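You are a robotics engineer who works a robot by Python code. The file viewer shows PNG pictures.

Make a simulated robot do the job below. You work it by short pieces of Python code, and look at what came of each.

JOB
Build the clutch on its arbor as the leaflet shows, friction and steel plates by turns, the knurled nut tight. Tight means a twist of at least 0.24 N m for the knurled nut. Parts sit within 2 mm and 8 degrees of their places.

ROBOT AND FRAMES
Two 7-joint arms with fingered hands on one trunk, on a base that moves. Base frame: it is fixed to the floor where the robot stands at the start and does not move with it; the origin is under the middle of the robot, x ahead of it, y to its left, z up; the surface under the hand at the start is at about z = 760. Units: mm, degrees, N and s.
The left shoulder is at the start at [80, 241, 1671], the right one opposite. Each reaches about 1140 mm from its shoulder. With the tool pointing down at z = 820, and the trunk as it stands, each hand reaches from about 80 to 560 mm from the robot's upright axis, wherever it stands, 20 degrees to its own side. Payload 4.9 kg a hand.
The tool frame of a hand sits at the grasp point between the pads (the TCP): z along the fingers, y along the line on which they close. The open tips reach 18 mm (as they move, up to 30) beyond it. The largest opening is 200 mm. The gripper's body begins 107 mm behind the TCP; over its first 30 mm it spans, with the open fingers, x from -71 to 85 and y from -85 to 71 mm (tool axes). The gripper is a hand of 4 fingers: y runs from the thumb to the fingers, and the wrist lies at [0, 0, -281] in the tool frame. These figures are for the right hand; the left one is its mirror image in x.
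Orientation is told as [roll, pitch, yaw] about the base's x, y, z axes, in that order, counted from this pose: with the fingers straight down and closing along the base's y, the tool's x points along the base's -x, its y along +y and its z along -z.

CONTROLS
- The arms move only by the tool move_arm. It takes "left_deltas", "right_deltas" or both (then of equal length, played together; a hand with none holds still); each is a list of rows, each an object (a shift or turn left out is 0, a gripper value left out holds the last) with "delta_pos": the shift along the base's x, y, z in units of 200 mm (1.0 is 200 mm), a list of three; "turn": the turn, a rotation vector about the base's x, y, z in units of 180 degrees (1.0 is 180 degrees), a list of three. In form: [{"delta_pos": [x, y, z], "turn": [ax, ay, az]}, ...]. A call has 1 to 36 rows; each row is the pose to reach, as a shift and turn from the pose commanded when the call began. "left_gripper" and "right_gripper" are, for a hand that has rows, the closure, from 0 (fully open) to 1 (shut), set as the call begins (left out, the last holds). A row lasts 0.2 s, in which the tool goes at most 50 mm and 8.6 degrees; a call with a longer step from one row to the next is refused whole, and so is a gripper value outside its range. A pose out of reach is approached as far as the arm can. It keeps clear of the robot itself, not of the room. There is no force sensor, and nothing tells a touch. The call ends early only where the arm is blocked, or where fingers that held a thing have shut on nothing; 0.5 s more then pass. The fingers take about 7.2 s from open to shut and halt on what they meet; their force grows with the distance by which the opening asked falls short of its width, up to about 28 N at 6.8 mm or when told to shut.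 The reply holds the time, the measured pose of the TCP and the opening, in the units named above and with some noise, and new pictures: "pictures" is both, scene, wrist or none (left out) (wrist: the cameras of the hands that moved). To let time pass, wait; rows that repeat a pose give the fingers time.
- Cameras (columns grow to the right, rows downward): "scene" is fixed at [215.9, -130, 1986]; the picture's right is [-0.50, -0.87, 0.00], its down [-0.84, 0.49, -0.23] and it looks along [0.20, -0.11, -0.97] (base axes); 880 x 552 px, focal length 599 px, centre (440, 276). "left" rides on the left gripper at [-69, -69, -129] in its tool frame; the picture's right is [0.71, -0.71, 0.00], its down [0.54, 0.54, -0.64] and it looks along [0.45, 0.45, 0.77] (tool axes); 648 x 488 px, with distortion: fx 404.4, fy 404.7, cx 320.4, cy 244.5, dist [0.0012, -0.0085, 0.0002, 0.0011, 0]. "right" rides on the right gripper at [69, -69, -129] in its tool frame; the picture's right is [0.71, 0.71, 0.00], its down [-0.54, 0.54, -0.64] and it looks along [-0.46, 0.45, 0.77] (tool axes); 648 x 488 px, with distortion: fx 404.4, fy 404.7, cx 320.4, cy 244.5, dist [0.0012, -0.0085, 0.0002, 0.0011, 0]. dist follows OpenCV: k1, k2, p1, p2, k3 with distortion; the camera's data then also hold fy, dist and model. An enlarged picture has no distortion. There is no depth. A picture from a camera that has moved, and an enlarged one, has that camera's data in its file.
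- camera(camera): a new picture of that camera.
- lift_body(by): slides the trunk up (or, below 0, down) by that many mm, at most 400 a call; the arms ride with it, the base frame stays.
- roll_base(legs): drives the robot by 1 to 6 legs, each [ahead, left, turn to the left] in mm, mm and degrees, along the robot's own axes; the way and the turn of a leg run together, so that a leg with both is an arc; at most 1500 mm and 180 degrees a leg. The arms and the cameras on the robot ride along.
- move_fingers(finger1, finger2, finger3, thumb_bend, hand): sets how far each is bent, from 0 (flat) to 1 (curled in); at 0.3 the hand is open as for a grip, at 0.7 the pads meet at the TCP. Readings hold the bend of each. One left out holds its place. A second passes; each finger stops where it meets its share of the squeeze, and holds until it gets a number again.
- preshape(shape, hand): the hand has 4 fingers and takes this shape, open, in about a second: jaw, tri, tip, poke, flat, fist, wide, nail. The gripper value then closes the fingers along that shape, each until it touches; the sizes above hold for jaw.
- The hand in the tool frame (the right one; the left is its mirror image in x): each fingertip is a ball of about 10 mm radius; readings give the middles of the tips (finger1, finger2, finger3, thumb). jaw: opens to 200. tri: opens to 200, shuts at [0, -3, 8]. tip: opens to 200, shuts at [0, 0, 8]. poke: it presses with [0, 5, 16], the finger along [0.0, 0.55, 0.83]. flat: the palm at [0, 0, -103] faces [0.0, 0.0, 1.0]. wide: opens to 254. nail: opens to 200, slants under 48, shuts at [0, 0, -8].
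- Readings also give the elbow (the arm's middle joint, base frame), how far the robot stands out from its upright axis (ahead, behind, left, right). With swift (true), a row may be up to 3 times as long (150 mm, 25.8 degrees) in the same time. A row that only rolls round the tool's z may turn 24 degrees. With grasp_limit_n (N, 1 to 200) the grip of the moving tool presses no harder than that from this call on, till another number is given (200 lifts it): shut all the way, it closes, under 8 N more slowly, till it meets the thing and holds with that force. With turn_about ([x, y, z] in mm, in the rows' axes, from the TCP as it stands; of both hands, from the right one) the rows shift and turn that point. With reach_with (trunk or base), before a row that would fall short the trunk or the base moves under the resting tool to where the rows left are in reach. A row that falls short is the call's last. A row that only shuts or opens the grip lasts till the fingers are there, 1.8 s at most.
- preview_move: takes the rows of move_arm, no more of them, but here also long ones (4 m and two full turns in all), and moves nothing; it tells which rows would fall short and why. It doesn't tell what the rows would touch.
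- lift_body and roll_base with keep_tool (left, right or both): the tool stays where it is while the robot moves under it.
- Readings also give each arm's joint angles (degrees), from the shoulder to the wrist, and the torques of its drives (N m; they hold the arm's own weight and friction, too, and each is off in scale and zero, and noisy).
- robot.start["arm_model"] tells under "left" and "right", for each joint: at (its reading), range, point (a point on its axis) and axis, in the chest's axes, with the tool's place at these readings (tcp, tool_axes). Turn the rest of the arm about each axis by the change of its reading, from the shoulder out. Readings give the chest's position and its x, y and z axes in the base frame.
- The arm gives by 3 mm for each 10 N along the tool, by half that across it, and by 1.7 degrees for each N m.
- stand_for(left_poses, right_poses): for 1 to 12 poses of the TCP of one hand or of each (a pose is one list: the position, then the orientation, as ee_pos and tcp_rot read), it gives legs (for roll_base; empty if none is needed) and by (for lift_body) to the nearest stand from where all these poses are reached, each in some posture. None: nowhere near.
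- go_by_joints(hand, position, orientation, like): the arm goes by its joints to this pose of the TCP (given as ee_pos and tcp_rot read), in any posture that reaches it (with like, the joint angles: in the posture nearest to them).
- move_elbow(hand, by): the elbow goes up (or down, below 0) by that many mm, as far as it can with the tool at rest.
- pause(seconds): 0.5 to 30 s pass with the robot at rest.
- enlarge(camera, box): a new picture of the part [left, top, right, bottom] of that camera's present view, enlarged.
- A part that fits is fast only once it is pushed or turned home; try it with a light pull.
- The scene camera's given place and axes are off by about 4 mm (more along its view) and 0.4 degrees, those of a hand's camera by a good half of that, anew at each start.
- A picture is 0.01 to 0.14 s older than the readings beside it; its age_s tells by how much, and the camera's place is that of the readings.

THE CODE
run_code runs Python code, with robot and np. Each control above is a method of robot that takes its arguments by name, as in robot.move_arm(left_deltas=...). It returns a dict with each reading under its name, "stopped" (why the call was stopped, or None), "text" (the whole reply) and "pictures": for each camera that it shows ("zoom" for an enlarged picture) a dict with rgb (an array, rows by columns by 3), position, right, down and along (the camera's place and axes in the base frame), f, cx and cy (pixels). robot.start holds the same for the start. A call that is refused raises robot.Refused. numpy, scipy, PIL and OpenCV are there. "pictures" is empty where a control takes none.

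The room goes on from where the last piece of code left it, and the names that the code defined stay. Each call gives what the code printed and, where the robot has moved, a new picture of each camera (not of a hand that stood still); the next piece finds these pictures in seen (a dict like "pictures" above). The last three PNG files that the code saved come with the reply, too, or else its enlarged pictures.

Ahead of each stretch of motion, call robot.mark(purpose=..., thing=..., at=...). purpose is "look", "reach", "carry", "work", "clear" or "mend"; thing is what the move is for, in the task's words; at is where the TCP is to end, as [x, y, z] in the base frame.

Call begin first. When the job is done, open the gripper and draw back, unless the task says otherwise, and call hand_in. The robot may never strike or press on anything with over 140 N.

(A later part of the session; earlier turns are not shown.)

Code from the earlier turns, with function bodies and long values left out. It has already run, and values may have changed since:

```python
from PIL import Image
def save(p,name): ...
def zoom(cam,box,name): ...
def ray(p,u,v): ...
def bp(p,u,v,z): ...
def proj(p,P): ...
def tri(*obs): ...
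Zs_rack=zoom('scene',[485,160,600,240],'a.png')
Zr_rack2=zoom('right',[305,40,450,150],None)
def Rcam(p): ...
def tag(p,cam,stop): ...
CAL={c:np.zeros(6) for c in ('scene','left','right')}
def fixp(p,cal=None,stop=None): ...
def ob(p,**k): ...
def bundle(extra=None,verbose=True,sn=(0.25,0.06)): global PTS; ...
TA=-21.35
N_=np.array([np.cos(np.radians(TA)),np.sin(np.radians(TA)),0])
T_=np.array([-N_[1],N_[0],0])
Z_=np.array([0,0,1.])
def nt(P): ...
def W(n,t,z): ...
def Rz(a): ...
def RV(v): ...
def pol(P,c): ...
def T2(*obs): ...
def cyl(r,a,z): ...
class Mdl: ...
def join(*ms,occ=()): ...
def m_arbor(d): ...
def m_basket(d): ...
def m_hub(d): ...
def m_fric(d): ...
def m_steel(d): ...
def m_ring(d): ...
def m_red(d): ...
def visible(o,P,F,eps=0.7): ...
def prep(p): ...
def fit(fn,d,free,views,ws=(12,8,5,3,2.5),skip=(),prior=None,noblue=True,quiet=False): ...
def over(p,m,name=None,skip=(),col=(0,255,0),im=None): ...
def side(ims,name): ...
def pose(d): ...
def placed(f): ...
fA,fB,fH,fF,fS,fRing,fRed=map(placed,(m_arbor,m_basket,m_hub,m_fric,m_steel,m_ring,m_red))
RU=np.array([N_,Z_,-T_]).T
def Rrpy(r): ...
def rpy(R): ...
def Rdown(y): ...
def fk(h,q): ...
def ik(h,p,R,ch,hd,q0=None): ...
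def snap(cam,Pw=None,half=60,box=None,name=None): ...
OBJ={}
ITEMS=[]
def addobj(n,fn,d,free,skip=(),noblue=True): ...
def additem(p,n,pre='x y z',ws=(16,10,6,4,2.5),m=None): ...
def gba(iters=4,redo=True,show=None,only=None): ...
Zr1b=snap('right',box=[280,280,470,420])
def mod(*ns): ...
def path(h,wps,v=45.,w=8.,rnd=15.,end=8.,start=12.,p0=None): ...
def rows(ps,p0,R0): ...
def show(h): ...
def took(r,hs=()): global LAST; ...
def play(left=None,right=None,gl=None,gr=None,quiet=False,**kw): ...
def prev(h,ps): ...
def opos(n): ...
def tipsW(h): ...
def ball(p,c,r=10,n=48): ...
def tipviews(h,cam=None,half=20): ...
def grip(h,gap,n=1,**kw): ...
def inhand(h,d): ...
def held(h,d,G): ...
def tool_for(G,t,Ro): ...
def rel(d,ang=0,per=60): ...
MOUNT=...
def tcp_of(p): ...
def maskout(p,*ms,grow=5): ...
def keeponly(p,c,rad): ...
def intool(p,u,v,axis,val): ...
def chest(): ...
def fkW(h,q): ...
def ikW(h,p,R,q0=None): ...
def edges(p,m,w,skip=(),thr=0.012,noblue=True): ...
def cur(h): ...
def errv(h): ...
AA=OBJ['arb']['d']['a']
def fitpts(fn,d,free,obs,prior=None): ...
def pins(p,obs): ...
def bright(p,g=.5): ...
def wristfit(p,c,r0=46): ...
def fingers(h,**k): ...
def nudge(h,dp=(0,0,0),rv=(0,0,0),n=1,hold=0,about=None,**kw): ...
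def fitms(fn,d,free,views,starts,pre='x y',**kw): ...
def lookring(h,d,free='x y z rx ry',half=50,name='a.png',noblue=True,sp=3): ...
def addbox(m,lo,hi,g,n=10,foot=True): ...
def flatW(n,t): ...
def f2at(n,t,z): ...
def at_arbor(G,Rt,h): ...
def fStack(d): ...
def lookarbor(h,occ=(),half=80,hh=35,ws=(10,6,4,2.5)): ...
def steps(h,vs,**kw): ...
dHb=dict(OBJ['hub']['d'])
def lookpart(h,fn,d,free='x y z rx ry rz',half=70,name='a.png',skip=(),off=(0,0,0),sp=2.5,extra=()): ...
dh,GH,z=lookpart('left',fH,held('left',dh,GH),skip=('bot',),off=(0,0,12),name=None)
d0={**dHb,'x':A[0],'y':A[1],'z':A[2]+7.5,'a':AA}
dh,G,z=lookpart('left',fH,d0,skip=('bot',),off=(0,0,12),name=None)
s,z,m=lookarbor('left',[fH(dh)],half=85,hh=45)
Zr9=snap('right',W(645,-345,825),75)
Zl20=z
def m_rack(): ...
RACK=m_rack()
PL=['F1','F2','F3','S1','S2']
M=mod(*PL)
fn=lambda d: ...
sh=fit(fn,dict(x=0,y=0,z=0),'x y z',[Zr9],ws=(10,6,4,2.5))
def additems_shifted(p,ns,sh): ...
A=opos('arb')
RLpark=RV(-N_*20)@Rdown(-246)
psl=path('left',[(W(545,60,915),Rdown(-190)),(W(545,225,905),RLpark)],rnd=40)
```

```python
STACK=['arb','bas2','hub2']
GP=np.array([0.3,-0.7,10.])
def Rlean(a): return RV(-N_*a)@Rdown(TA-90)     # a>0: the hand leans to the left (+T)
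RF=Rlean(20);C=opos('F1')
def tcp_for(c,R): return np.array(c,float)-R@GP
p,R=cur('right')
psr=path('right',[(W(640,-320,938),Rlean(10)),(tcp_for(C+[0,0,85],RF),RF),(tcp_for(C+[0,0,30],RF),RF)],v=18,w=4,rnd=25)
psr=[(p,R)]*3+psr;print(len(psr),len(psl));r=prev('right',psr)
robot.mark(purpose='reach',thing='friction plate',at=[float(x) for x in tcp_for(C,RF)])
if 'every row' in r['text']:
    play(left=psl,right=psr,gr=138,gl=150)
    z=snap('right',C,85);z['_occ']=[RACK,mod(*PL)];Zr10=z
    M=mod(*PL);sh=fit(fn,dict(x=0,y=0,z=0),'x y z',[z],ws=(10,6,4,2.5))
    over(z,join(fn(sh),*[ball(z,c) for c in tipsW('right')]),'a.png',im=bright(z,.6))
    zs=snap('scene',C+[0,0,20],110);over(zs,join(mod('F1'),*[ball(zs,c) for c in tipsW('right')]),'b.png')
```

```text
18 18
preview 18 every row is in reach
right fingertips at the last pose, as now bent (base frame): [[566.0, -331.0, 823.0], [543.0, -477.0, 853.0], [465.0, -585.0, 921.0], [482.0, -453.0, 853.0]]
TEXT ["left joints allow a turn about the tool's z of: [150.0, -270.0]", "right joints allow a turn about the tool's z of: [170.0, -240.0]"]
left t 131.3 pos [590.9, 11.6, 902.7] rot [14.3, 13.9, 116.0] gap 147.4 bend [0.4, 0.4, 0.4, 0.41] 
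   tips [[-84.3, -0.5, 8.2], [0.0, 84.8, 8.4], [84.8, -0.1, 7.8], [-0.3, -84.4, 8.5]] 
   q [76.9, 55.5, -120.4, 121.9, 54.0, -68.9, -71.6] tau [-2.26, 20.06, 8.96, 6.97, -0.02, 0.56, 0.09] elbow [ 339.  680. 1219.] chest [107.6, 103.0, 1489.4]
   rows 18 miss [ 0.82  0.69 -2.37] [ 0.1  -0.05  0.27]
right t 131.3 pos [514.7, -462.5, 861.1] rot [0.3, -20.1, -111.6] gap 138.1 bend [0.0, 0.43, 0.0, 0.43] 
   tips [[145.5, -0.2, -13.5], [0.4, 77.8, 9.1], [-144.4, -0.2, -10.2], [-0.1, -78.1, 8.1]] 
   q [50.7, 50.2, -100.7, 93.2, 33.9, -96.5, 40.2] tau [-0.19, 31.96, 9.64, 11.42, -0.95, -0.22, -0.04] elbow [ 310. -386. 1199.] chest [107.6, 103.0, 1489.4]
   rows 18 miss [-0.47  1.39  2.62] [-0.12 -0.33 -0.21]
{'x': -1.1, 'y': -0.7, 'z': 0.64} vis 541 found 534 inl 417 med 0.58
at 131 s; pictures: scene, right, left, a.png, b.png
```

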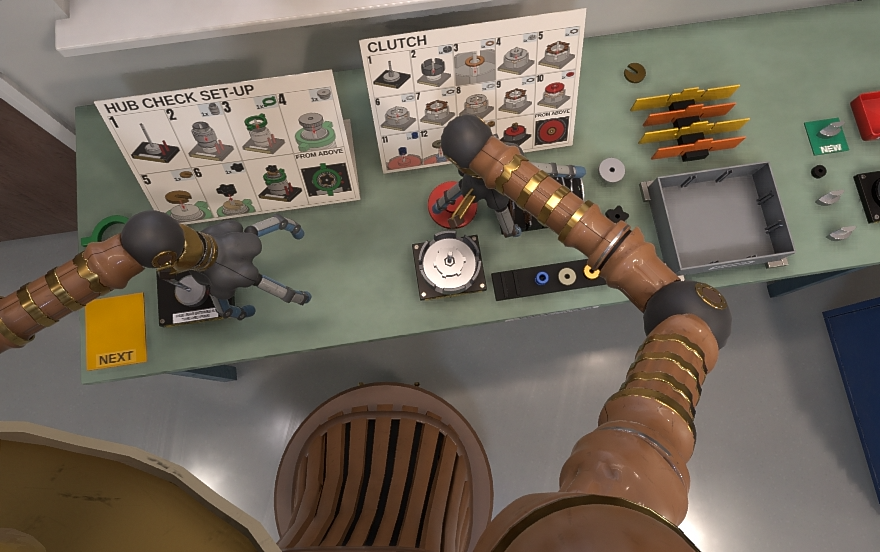

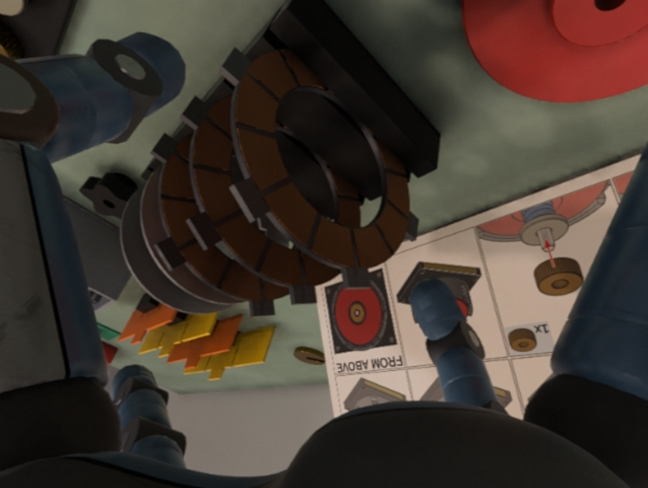

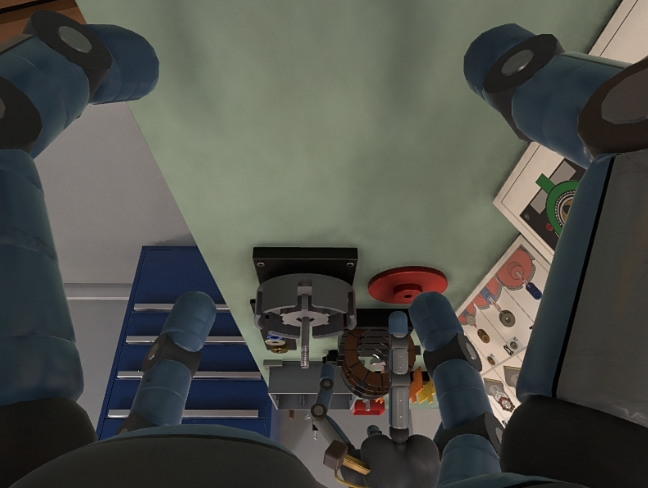

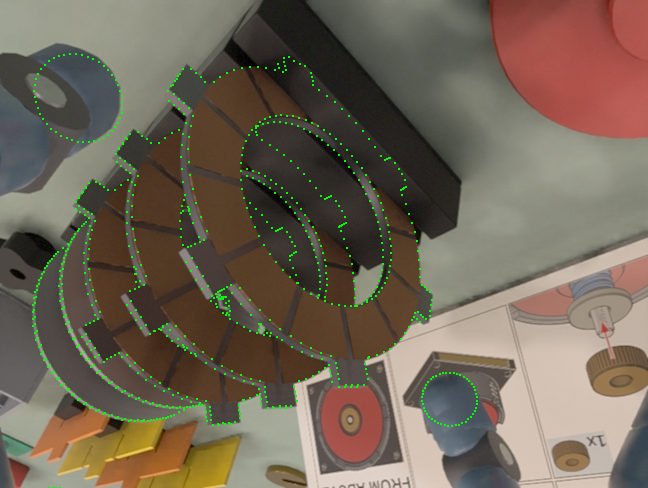

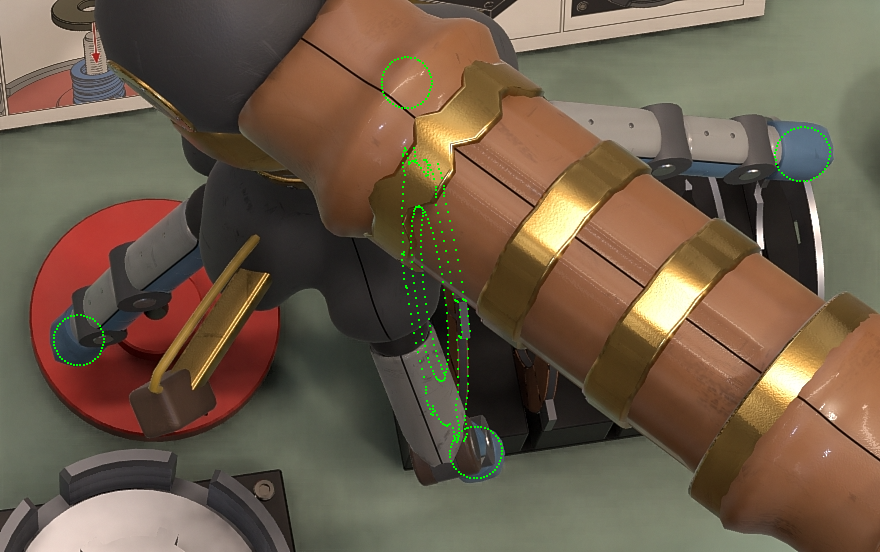

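```python
additems_shifted(Zr10,PL,sh)
Zl21=snap('left',A+[0,0,35],75);Zl21['_occ']=[mod('bas2'),mod('hub2')]
for n in ('bas2','arb','hub2'): additem(Zl21,n,ws=(10,6,4,2.5))
old=CAL['right'].copy();SN=np.array([.55]*3+[.09]*3)
gba(5,show=['arb','F1','hub2'])
def calshift(h,old,pt=(0,0,10)):
    t,Rm=MOUNT[h];e=CAL[h]-old;return Rm@e[:3]+np.cross(Rm@np.radians(e[3:]),np.array(pt)-t)
CAL0=np.array([-1.03,0.,-1.35,-0.16,0.,0.06])
print('tool-frame shift since the washer',calshift('right',CAL0))
A=opos('arb')
zs,ims=tipviews('right',half=18);zl=snap('left',tipsW('right')[3],30);side([ims[1],ims[3],over(zl,ball(zl,tipsW('right')[3]),im=bright(zl,.6))],'a.png')
over(Zl21,mod(*STACK),'b.png')
```

```text
item l66 bas2 shift [-1.67 -1.09 -0.65] inl 80 of 107
  item l66 arb shift [-1.42 -0.68 -0.68] inl 52 of 62
  item l66 hub2 shift [-0.81  0.17 -0.92] inl 66 of 74
scene [-2.69  2.02 -4.28 -0.42  0.31  0.13] sd [0.59 0.9  1.18 0.04 0.02 0.02]
left [ 2.94 -0.64 -2.76 -0.02  0.21 -0.01] sd [0.27 0.85 0.85 0.04 0.04 0.04]
right [-0.68  1.11 -2.4  -0.24  0.02  0.02] sd [0.3  0.86 0.85 0.05 0.05 0.04]
arb {'x': 459.35, 'y': -297.02, 'z': 790.28, 'a': -21.38, 'rd': 39.96, 'rh': 11.58, 'rh2': 8.08, 'h1': 27.45, 'h2': 30.66, 'rt': 4.01, 'ht': 90.73, 'rs': 4.39, 'hs': -11.22, 'sx': 51.12, 'sy': 61.12} sd [0.22 0.22 1.16]
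F1 {'x': 511.52, 'y': -465.88, 'z': 822.3, 'ro': 53.67, 'ri': 35.59, 'rt': 62.05, 'w': 7.13, 'h': 2.08} sd [0.23 0.22 1.15]
hub2 {'x': 459.02, 'y': -296.89, 'z': 797.8} sd [0.23 0.23 1.16]
l66 [ 0.27  0.14 -0.35 -0.01  0.03  0.03]
r66 [ 0.54 -0.17  0.41 -0.02  0.02 -0.04]
[('s0', 'arb', 239, 0.82), ('s0', 'tw', 120, 0.78), ('s0', 'wa', 120, 0.58), ('s0', 'nut', 120, 0.93), ('r66', 'F1', 232, 0.48), ('r66', 'F2', 174, 0.58), ('r66', 'F3', 122, 0.44), ('r66', 'S1', 91, 0.52), ('r66', 'S2', 86, 0.52), ('l66', 'bas2', 256, 0.32), ('l66', 'arb', 71, 0.17), ('l66', 'hub2', 162, 0.23)]
tool-frame shift since the washer [ 0.02  0.53 -1.66]
at 131 s; pictures: a.png, b.png
```

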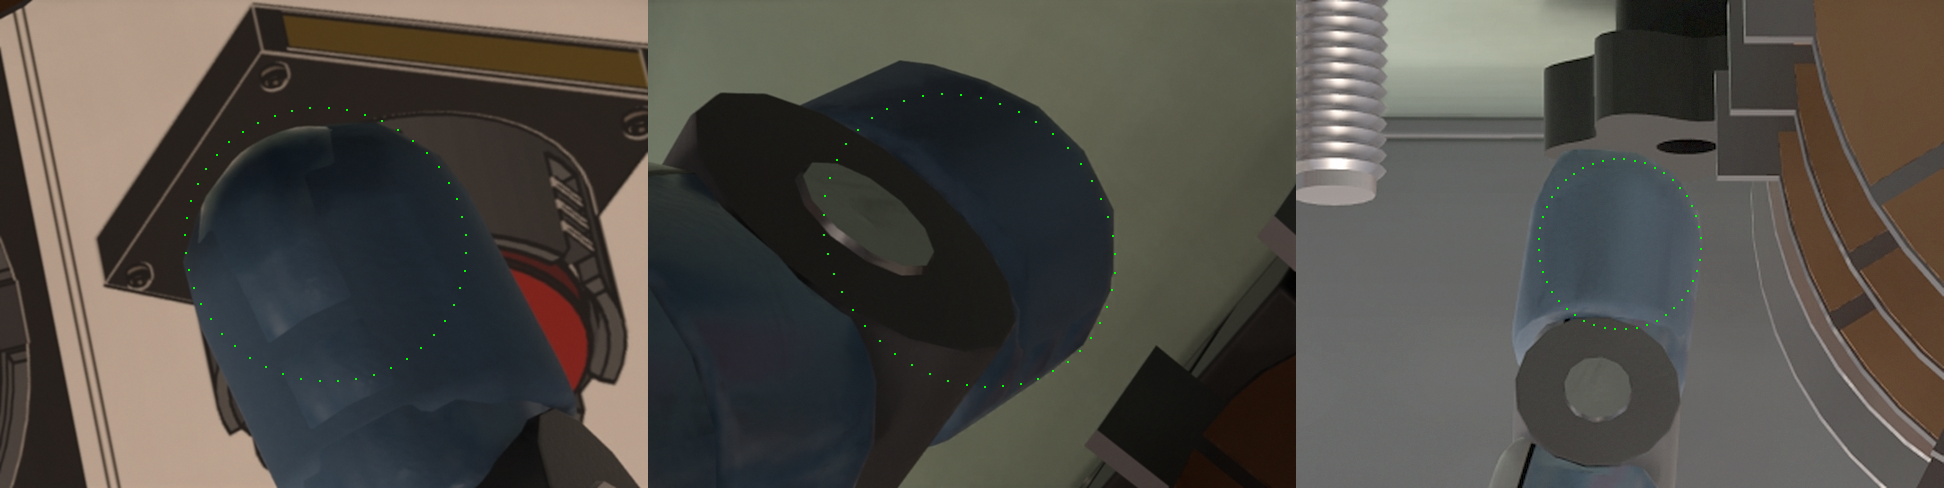

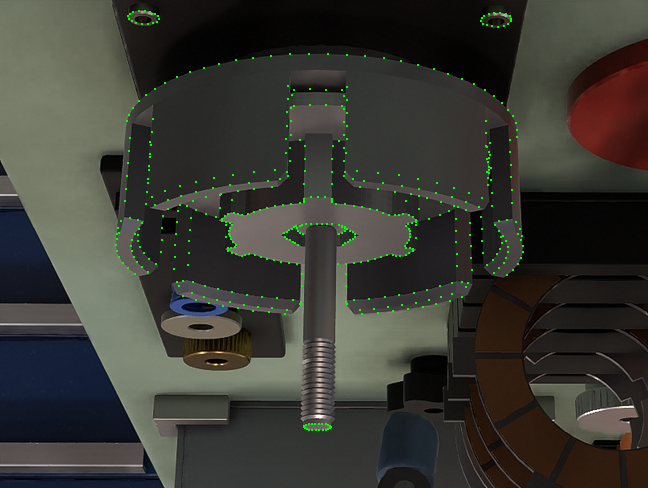

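```python
GP=np.array([0.3,-0.3,8.7]);RACK=RACK.at(np.eye(3),np.array([0,0,1.7]))
dF0=dict(OBJ['F1']['d']);dS0=dict(OBJ['S2']['d'])
def lookrack(n,name='a.png'):
    z=snap('right',opos(n),85);z['_occ']=[RACK,mod(*PL)];o=OBJ[n]
    M=mod(*PL);sh=fit(lambda d:M.at(np.eye(3),np.array([d['x'],d['y'],d['z']])),dict(x=0,y=0,z=0),'x y z',[z],ws=(10,6,4,2.5),quiet=True)
    d=dict(o['d'])
    for k in 'xyz': d[k]+=sh[k]
    d=fit(o['fn'],d,'x y z',[z],ws=(4,2.5));e=pose(d)[1]-(cur('right')[0]+cur('right')[1]@GP)
    print('  plate minus grip point (n,t,z)',nt(e),'frame shift',pose(d)[1]-opos(n))
    if name: over(z,join(o['fn'](d),*[ball(z,c) for c in tipsW('right')],occ=[RACK]),name,im=bright(z,.6))
    return d,e
d,e=lookrack('F1',None)
p,R=cur('right')
play(right=path('right',[(tcp_for(pose(d)[1],RF),RF)],v=10,end=4),gr=132)
d,e=lookrack('F1')
zl=snap('left',opos('F1'),90);over(zl,join(*[ball(zl,c) for c in tipsW('right')]),'b.png',im=bright(zl,.7))
```

```text
{'x': 511.48, 'y': -465.72, 'z': 822.46} vis 228 found 227 inl 190 med 0.41
  plate minus grip point (n,t,z) [  0.17  -1.47 -32.06] frame shift [-0.04  0.16  0.16]
TEXT ["right joints allow a turn about the tool's z of: [170.0, -240.0]"]
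right t 132.4 pos [513.1, -463.7, 829.1] rot [-0.6, -20.0, -111.5] gap 132.2 bend [0.0, 0.44, 0.0, 0.44] 
   tips [[145.5, -0.2, -13.5], [0.5, 75.7, 8.0], [-146.4, 0.3, -12.5], [-0.1, -75.3, 8.0]] 
   q [49.6, 48.6, -101.1, 88.6, 32.7, -93.5, 39.1] tau [0.75, 31.54, 9.15, 11.83, -1.06, -0.21, 0.0] elbow [ 310. -374. 1191.] chest [107.9, 103.0, 1489.4]
   rows 4 miss [ 0.51 -0.7  -2.03] [ 0.16  0.33 -0.25]
{'x': 511.18, 'y': -465.75, 'z': 820.97} vis 178 found 176 inl 133 med 0.52
  plate minus grip point (n,t,z) [-0.94  0.32  0.54] frame shift [-0.34  0.14 -1.33]
at 132 s; pictures: scene, right, a.png, b.png
```

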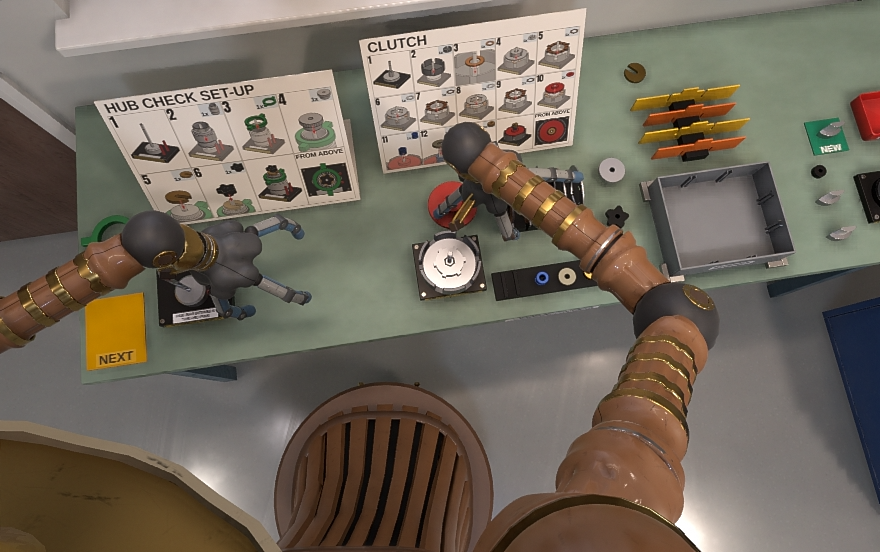

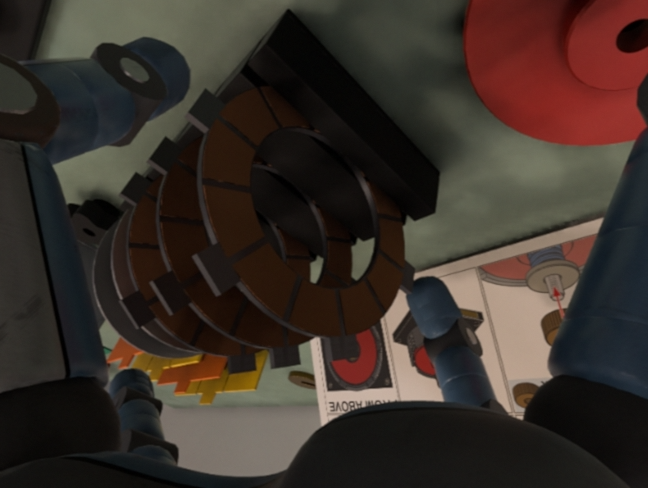

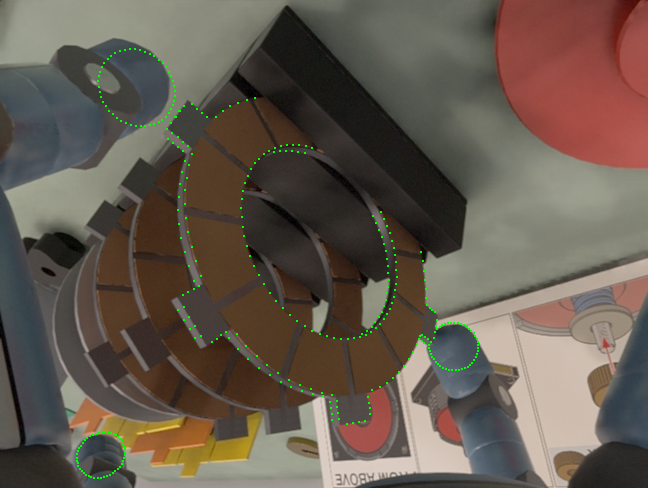

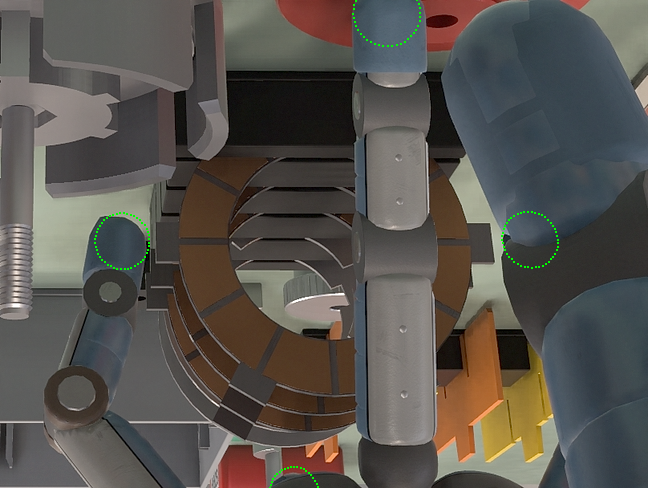

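```python
steps('right',[W(-.6,0,0)]*8,right_gripper=1-108/200,grasp_limit_n=5)
def lookplate(fn,d,occ=(),name='a.png',half=85,second=False,sp=2.5):
    z=snap('right',pose(d)[1],half);z['_occ']=list(occ);V=[z]
    d=fitms(fn,{'rx':0,'ry':0,'rz':0,**d},'x y z rx ry rz',V,[{}]+[{'x':a,'y':b} for a,b in ((sp,0),(-sp,0),(0,sp),(0,-sp))])
    G=inhand('right',d);nn=G[0][:,2]*(-np.sign(G[0][2,2]))
    print('  centre - grip point',G[1]-GP,'off-plane %.2f'%((G[1]-GP)@nn),'pivot from flat %.1f'%np.degrees(np.arctan2(nn[0],-nn[2])),'side tilt %.1f'%np.degrees(np.arcsin(nn[1])),'spin %.1f'%np.degrees(np.arcsin(G[0][1,1])))
    if name: over(z,join(fn(d),*[ball(z,c) for c in tipsW('right')],occ=occ),name,im=bright(z,.6))
    return d,G,z
dP,GPl,z=lookplate(fF,d,[RACK],None)
if abs((GPl[1]-GP)@GPl[0][:,2])<2:
    robot.mark(purpose='carry',thing='friction plate',at=[float(A[0]),float(A[1]),816])
    steps('right',[[0,0,3],[0,0,8],[0,0,13]])
    dP,GPl,z=lookplate(fF,held('right',dP,GPl),[RACK])
```

```text
TEXT ["right joints allow a turn about the tool's z of: [170.0, -240.0]"]
right t 134.5 pos [511.4, -464.4, 828.7] rot [-0.4, -19.8, -111.4] gap 119.5 bend [0.21, 0.46, 0.21, 0.46] 
   tips [[122.3, 0.3, 2.8], [-0.1, 70.6, 8.0], [-124.3, 0.0, 1.9], [-0.4, -70.0, 6.9]] 
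   q [49.7, 48.6, -101.2, 88.7, 32.8, -93.5, 39.0] tau [-0.09, 31.25, 9.13, 11.35, -0.97, -0.04, 0.06] elbow [ 311. -374. 1191.] chest [107.5, 103.0, 1489.4]
{'x': 510.53, 'y': -466.26, 'z': 822.7, 'rx': 0.05, 'ry': -0.18, 'rz': 0.02} vis 223 found 219 inl 167 med 0.54
  centre - grip point [-0.08  0.09 -1.3 ] off-plane 0.37 pivot from flat 69.9 side tilt -0.2 spin -0.5
TEXT ["right joints allow a turn about the tool's z of: [170.0, -240.0]"]
right t 135.5 pos [512.1, -463.8, 841.6] rot [-0.4, -19.9, -111.5] gap 119.5 bend [0.22, 0.46, 0.22, 0.46] 
   tips [[122.5, -0.2, 3.3], [-0.1, 70.6, 8.0], [-122.0, 0.5, 3.1], [-0.4, -70.0, 6.9]] 
   q [50.0, 49.6, -101.3, 90.3, 33.7, -94.5, 39.7] tau [-0.31, 32.84, 9.81, 11.21, -0.94, -0.35, -0.1] elbow [ 312. -382. 1196.] chest [107.6, 102.9, 1489.3]
{'x': 510.51, 'y': -466.25, 'z': 835.23, 'rx': -0.61, 'ry': 0.29, 'rz': -0.03} vis 252 found 245 inl 191 med 0.59
  centre - grip point [-0.16  0.09 -1.12] off-plane 0.22 pivot from flat 70.5 side tilt -0.2 spin -0.5
at 135 s; pictures: scene, right, a.png
```

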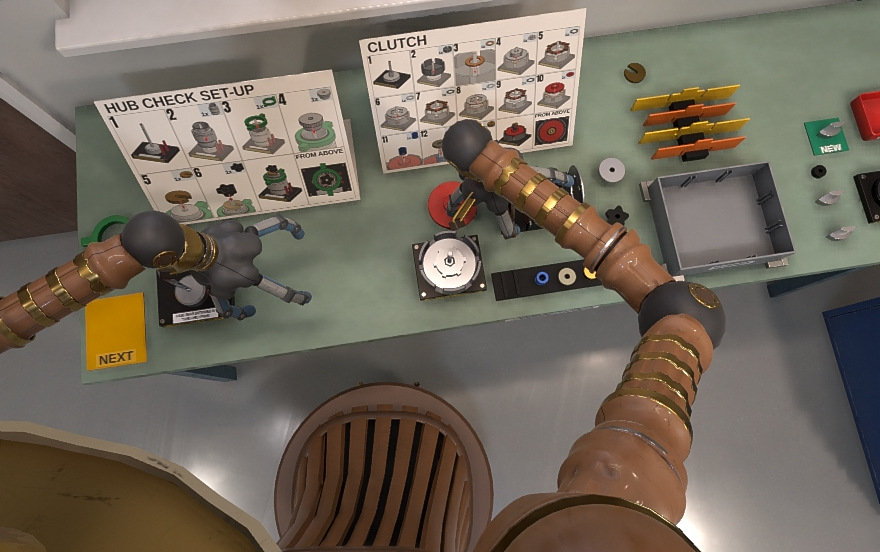

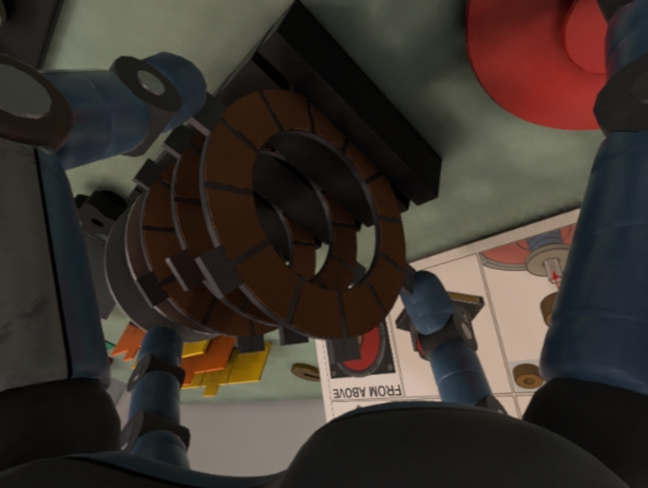

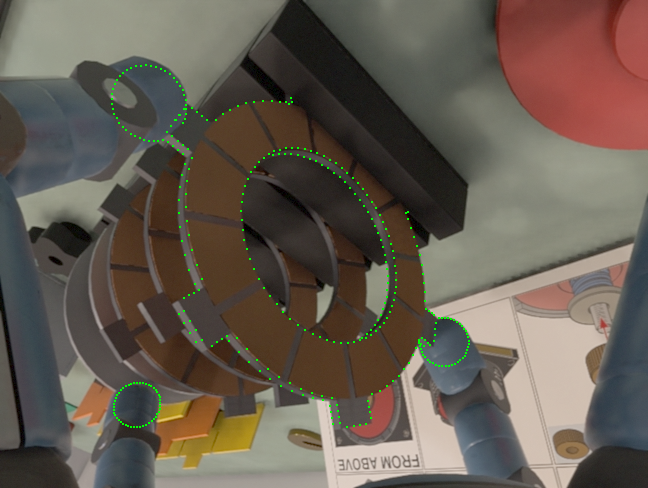

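```python
ROD=A+[0,0,OBJ['arb']['d']['ht']]
def pivot_pose(th,Rt,rho,h,s=np.zeros(3),gap=0):
    xh=Rt[:,0];t=np.radians(th);E=ROD+s+xh*(4+min(1,max(0,(th-35)/20)))-Z_*min(1,max(0,(th-35)/20))
    g=E-(rho*np.cos(t)-(h+gap)*np.sin(t))*xh+(rho*np.sin(t)+(h+gap)*np.cos(t))*Z_
    return tcp_for(g,Rt),Rt
RFq=Rdown(TA-60);p,R=cur('right');g0=p+R@GP
pe=pivot_pose(70.5,RFq,45,2,gap=5)[0]
psr=path('right',[(tcp_for([g0[0],g0[1],905],R),R,25),(tcp_for(g0*[1,1,0]+W(-30,35,952),Rdown(TA-75)),Rdown(TA-75)),(pe+RFq[:,0]*4+[0,0,26],RFq),(pe,RFq,12)],v=30,w=6,rnd=15)
print(np.array([nt(p+R@GP) for p,R in psr]).round(0).tolist())
r=prev('right',psr)
if 'every row' in r['text']:
    play(right=psr)
    dP,GPl,z=lookplate(fF,held('right',dP,GPl))
    s,z,m=lookarbor('right',[fF(dP)],half=85,hh=55)
    zl=snap('left',ROD+[0,0,15],80);over(zl,join(fF(dP),mod('arb')),'b.png',im=bright(zl,.7))
    zs=snap('scene',W(655,-270,800),135);over(zs,mod('red','F2','F3','S1','S2'),'c.png')
```

```text
[[645.0, -249.0, 848.0], [645.0, -249.0, 871.0], [645.0, -248.0, 896.0], [639.0, -242.0, 914.0], [632.0, -233.0, 926.0], [625.0, -225.0, 937.0], [617.0, -216.0, 948.0], [601.0, -194.0, 952.0], [583.0, -171.0, 951.0], [564.0, -147.0, 951.0], [547.0, -124.0, 951.0], [537.0, -111.0, 945.0], [537.0, -111.0, 933.0], [538.0, -112.0, 925.0]]
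preview 14 every row is in reach
right fingertips at the last pose, as now bent (base frame): [[442.0, -180.0, 928.0], [530.0, -290.0, 925.0], [480.0, -421.0, 930.0], [392.0, -311.0, 925.0]]
TEXT ["right joints allow a turn about the tool's z of: [170.0, -230.0]"]
right t 138.7 pos [459.4, -301.0, 934.0] rot [0.0, 0.0, -81.3] gap 119.4 bend [0.22, 0.46, 0.22, 0.46] 
   tips [[122.5, -0.2, 3.3], [-0.1, 70.6, 8.0], [-122.0, 0.5, 3.1], [-0.4, -70.0, 6.9]] 
   q [61.4, 50.0, -105.9, 118.2, 47.8, -96.8, 21.3] tau [0.52, 24.28, 9.26, 13.09, -0.31, 0.25, 0.03] elbow [ 252. -415. 1194.] chest [107.1, 103.2, 1489.1]
   rows 14 miss [ 1.12 -0.73 -0.57] [ 0.02 -0.    0.  ]
{'x': 461.15, 'y': -301.32, 'z': 925.2, 'rx': -0.3, 'ry': -0.17, 'rz': 0.1} vis 280 found 272 inl 229 med 0.32
  centre - grip point [-0.22  0.14 -1.01] off-plane 0.12 pivot from flat 70.9 side tilt -0.3 spin -0.5
{'x': 0.8, 'y': -0.17, 'z': -1.09} vis 388 found 374 inl 348 med 0.39
at 139 s; pictures: scene, right, a.png, b.png, c.png
```

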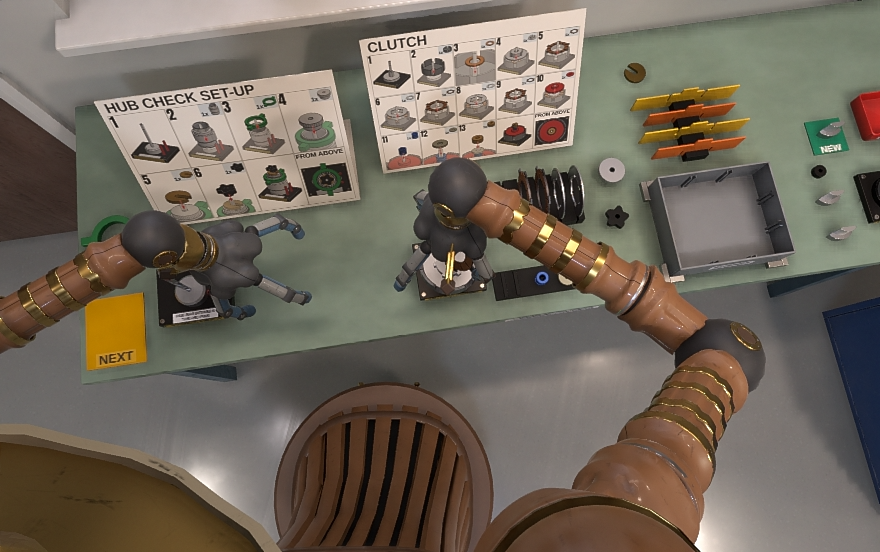

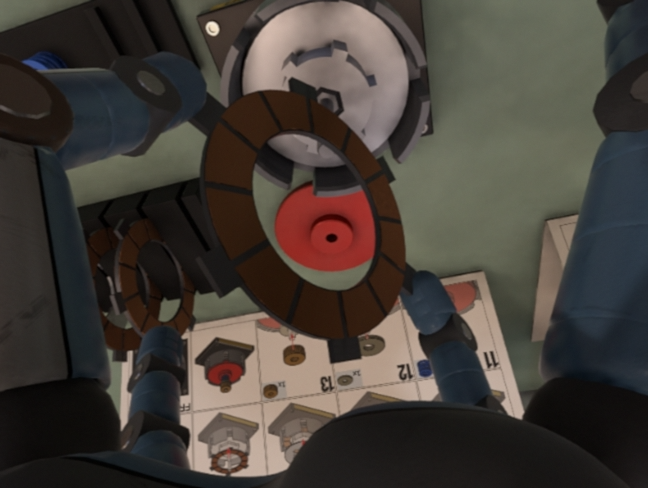

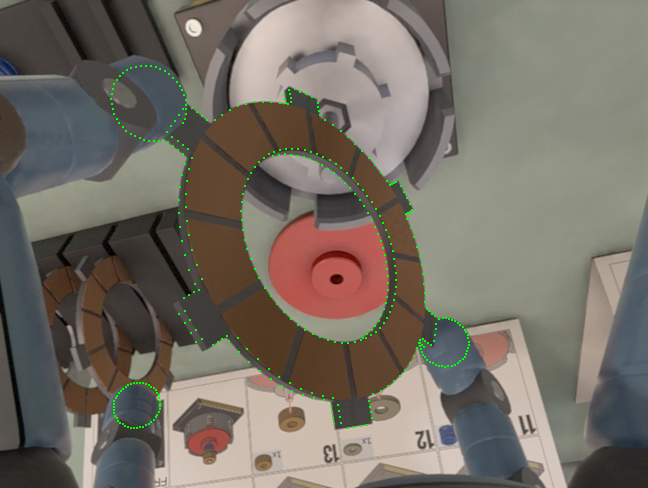

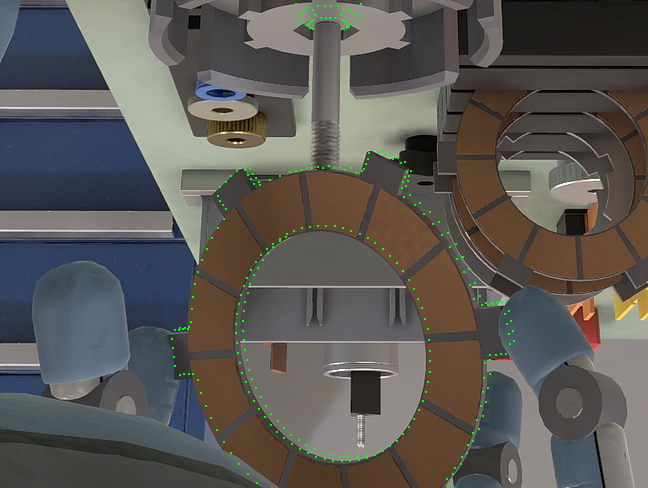

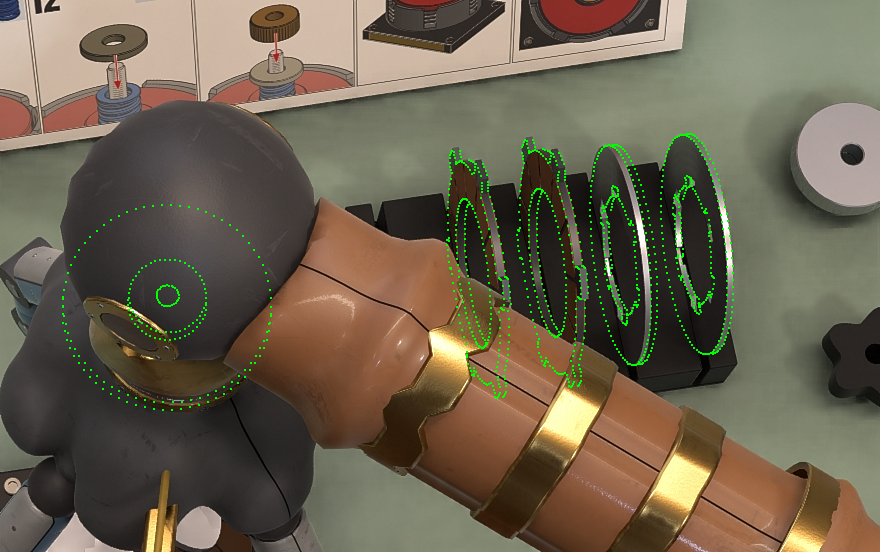

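```python
import inspect
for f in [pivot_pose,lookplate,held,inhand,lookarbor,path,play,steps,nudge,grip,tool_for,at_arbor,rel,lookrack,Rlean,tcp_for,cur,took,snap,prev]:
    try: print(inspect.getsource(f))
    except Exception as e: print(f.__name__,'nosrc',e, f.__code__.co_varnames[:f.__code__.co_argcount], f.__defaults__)
print(dP); print(GPl)
```

```text
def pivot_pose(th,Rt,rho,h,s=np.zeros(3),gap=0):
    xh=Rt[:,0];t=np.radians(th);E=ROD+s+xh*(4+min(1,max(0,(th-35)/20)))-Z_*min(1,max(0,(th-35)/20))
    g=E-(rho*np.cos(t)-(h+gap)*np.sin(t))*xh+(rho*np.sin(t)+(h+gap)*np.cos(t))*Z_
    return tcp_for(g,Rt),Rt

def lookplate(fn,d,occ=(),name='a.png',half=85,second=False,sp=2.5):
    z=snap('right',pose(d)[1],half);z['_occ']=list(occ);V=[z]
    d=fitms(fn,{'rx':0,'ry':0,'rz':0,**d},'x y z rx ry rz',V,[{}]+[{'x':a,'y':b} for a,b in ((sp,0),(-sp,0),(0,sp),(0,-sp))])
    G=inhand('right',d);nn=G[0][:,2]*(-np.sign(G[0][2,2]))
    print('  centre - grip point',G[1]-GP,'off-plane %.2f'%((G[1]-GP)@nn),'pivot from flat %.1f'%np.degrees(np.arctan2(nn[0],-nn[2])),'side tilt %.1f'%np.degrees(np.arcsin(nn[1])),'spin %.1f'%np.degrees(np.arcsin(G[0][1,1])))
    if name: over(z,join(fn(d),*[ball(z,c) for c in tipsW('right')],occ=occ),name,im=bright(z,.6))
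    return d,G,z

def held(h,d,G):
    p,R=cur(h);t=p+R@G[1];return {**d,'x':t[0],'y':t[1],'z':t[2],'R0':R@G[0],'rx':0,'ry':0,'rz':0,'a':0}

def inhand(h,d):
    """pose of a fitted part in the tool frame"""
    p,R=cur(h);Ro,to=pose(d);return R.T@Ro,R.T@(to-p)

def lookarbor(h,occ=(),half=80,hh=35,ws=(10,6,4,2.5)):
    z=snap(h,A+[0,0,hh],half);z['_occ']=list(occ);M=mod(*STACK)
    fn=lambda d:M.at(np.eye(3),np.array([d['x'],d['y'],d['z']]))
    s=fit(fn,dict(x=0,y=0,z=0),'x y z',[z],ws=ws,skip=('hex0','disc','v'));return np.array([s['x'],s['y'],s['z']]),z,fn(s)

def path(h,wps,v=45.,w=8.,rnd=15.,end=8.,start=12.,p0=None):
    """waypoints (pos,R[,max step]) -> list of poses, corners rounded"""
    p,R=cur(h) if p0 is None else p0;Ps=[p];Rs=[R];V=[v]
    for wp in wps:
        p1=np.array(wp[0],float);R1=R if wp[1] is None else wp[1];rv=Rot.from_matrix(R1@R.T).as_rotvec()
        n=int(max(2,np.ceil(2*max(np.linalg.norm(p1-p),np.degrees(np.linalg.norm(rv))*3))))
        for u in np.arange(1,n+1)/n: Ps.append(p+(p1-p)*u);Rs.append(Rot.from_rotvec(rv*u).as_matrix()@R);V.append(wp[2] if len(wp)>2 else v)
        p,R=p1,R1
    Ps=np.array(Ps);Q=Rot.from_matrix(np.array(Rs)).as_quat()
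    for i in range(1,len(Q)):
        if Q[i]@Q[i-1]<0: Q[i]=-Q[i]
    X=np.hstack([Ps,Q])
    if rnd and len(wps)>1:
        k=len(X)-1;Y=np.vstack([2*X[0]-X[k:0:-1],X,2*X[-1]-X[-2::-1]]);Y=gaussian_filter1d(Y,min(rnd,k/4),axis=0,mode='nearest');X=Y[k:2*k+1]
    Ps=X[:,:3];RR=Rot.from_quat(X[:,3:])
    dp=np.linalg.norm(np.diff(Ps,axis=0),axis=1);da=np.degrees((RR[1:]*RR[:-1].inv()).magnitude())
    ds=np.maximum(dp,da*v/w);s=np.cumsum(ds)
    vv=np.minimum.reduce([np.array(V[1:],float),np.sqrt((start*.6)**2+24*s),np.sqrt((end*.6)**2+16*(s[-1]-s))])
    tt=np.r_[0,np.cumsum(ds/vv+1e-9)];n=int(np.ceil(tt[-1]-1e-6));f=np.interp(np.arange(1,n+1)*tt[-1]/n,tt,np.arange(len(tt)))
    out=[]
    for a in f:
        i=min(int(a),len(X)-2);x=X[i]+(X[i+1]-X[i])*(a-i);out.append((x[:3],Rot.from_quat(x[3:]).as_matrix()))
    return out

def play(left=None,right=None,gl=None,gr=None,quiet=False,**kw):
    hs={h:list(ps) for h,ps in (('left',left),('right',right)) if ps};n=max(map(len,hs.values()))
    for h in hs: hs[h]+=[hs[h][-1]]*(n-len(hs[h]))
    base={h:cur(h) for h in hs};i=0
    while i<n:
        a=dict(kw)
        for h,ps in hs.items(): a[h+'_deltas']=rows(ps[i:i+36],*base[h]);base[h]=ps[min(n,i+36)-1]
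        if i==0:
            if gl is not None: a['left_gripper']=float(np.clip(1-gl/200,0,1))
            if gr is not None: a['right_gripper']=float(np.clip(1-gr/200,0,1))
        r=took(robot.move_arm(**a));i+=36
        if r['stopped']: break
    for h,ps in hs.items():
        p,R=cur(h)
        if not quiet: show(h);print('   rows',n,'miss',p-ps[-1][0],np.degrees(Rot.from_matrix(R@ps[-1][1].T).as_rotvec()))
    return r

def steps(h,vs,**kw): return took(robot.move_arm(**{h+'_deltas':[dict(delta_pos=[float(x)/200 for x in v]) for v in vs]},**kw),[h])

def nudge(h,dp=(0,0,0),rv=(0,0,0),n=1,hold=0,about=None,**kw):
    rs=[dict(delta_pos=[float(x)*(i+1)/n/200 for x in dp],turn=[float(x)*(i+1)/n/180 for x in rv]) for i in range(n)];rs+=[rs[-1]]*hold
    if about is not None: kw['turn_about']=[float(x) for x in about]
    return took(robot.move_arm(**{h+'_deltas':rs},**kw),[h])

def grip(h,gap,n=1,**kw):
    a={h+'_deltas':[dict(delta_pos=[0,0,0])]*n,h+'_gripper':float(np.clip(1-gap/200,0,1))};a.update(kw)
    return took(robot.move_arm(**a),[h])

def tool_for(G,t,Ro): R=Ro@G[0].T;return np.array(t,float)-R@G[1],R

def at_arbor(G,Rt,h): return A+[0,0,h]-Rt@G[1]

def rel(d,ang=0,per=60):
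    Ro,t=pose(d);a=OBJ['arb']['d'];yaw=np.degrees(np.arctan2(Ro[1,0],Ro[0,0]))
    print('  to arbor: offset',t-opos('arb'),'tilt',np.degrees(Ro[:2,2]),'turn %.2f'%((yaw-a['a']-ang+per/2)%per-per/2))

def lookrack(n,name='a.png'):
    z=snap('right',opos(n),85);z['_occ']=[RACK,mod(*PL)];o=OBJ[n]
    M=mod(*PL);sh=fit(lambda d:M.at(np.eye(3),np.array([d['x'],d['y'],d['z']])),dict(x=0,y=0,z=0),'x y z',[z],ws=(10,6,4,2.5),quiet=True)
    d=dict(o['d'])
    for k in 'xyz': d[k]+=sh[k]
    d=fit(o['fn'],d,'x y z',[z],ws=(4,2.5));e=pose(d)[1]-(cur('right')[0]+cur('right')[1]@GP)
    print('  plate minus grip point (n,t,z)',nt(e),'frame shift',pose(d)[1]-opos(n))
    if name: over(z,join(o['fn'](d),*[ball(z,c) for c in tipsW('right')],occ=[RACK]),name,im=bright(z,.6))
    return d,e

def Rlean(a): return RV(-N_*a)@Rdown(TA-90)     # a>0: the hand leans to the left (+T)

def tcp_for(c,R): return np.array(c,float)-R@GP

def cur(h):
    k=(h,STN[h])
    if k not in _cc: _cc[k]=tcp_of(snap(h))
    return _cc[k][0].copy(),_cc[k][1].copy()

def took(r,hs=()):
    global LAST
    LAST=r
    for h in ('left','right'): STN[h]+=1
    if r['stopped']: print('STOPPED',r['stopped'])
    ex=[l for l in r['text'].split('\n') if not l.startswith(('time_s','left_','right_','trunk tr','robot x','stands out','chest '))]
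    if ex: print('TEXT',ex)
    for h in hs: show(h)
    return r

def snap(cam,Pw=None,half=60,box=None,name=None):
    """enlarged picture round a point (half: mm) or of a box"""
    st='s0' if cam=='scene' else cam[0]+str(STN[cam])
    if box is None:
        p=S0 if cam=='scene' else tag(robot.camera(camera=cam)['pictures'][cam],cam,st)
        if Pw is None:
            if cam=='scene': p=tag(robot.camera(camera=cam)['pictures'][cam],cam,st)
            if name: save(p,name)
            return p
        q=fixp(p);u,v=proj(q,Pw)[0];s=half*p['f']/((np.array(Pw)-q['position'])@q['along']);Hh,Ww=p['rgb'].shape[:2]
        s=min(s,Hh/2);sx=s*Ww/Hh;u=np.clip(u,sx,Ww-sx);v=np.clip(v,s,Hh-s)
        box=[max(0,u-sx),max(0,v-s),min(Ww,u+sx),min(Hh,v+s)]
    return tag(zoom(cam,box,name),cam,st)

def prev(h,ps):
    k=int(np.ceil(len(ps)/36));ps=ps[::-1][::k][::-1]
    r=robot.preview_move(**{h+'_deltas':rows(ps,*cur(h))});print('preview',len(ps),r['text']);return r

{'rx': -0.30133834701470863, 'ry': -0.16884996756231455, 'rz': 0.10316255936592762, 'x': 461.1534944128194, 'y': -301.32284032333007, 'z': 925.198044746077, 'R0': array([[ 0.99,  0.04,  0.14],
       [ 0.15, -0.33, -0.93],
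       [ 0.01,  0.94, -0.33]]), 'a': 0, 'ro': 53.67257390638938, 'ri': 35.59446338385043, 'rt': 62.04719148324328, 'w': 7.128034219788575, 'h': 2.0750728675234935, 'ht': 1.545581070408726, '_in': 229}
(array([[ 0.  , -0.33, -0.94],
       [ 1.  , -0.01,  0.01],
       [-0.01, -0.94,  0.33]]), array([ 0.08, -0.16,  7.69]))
at 139 s; pictures: none, as the robot has not moved
```

```python
if 'F1' in PL: PL.remove('F1')
s=np.array([0.8,-0.2,-1.1])
robot.mark(purpose='carry',thing='friction plate',at=[float(x) for x in pivot_pose(0,RFq,45,2,s)[0]])
ps=[pivot_pose(70,RFq,45,2,s,gap=2)]+[pivot_pose(th,RFq,45,2,s) for th in (68,63,57,50,43,37,33)]
print(cur('right')[0]);print(np.array([p for p,_ in ps]))
r=play(right=ps)
dP,GPl,z=lookplate(fF,{**held('right',dP,(RV([0,-38,0]).T@GPl[0] if False else GPl[0],GPl[1]))},name=None)
zl=snap('left',A+[0,0,85],85)
side([bright(z,.7),zl['rgb']],'a.png')
```

```text
[ 461.32 -301.38  932.89]
[[ 461.48 -304.03  931.26]
 [ 461.99 -307.36  930.08]
 [ 462.54 -310.96  928.61]
 [ 463.17 -315.1   926.44]
 [ 463.89 -319.85  923.62]
 [ 464.57 -324.31  920.36]
 [ 465.09 -327.76  917.19]
 [ 465.4  -329.75  914.79]]
TEXT ["right joints allow a turn about the tool's z of: [190.0, -220.0]"]
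right t 140.6 pos [465.2, -327.8, 915.3] rot [0.3, -0.2, -81.3] gap 119.4 bend [0.22, 0.46, 0.22, 0.46] 
   tips [[122.5, -0.2, 3.3], [-0.1, 70.6, 8.0], [-122.0, 0.5, 3.1], [-0.4, -70.0, 6.9]] 
   q [62.4, 50.9, -106.5, 114.5, 47.7, -93.2, 17.9] tau [-0.61, 24.84, 9.38, 12.73, -0.42, 0.25, 0.1] elbow [ 250. -422. 1200.] chest [108.5, 103.0, 1491.4]
   rows 8 miss [-0.02  1.04  0.92] [-0.17 -0.32  0.14]
{'x': 462.0, 'y': -332.18, 'z': 907.79, 'rx': 0.98, 'ry': -0.64, 'rz': 1.2} vis 280 found 137 inl 72 med 0.96
  centre - grip point [-3.18 -3.6  -0.78] off-plane -2.61 pivot from flat 70.0 side tilt -1.7 spin -0.9
Traceback (most recent call last):
  File "code91", line 9, in <module>
    side([bright(z,.7),zl['rgb']],'a.png')
    ~~~~^^^^^^^^^^^^^^^^^^^^^^^^^^^^^^^^^^
  File "code13", line 139, in side
    o=Image.new('RGB',(sum(i.width for i in ims),max(i.height for i in ims)));x=0
                       ~~~^^^^^^^^^^^^^^^^^^^^^^
  File "code13", line 139, in <genexpr>
    o=Image.new('RGB',(sum(i.width for i in ims),max(i.height for i in ims)));x=0
                           ^^^^^^^
AttributeError: 'numpy.ndarray' object has no attribute 'width'
at 141 s; pictures: scene, right, 476_zoom.png, 478_zoom.png
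```

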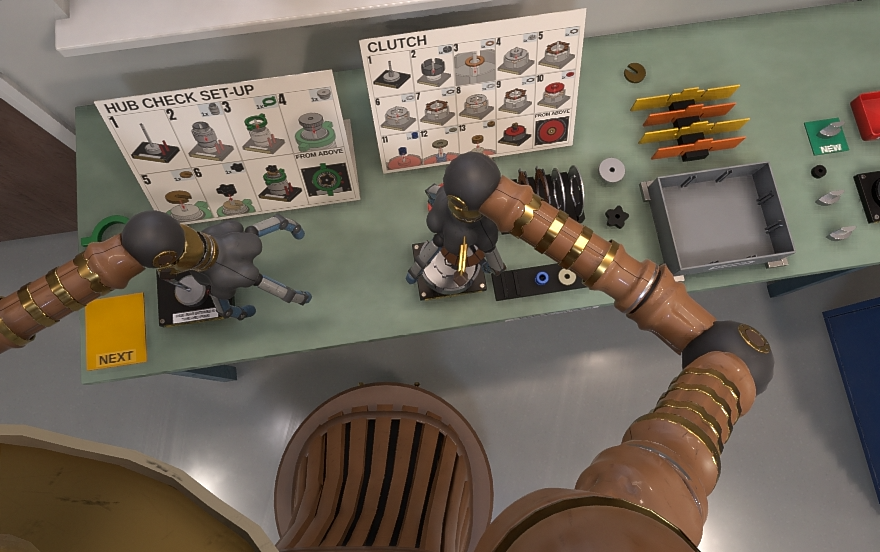

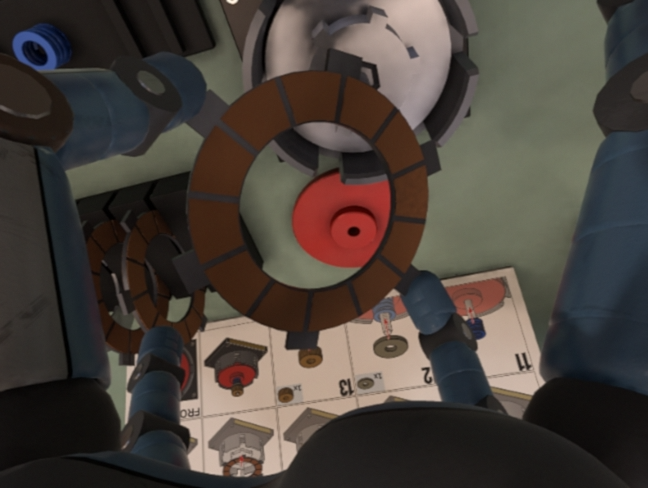

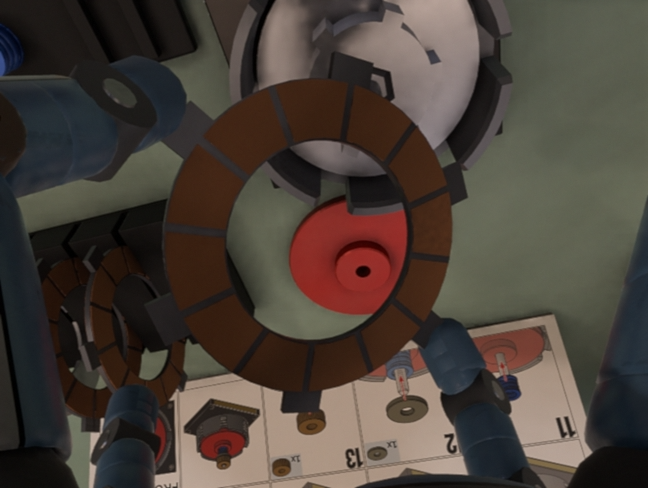

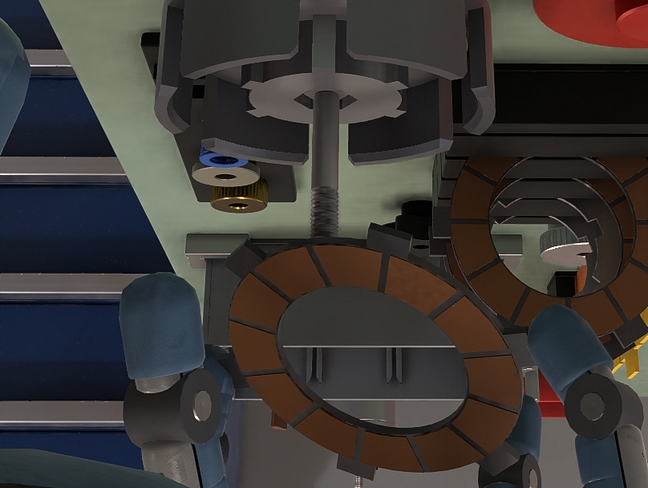

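```python
def pivG(G,th):
    nn=G[0][:,2]*(-np.sign(G[0][2,2]));t0=np.degrees(np.arctan2(nn[0],-nn[2]))
    for sg in (1,-1):
        R=RV([0,sg*(th-t0),0])@G[0];n2=R[:,2]*(-np.sign(G[0][2,2]))
        if abs(np.degrees(np.arctan2(n2[0],-n2[2]))-th)<1: return (R,G[1])
G0=(np.array([[0,-.33,-.944],[1,0,0],[0,-.944,.33]]),np.array([0.1,-0.2,7.7]))
u,_,vt=np.linalg.svd(G0[0]);G0=(u@vt,G0[1])
dP,GPl,z=lookplate(fF,held('right',dP,pivG(G0,35)),name='a.png')
```

```text
{'x': 465.18, 'y': -328.65, 'z': 908.53, 'rx': -0.78, 'ry': -0.35, 'rz': -0.26} vis 282 found 277 inl 220 med 0.44
  centre - grip point [-0.18  0.08 -1.52] off-plane 1.12 pivot from flat 35.8 side tilt -0.0 spin -0.3
at 141 s; pictures: a.png
```

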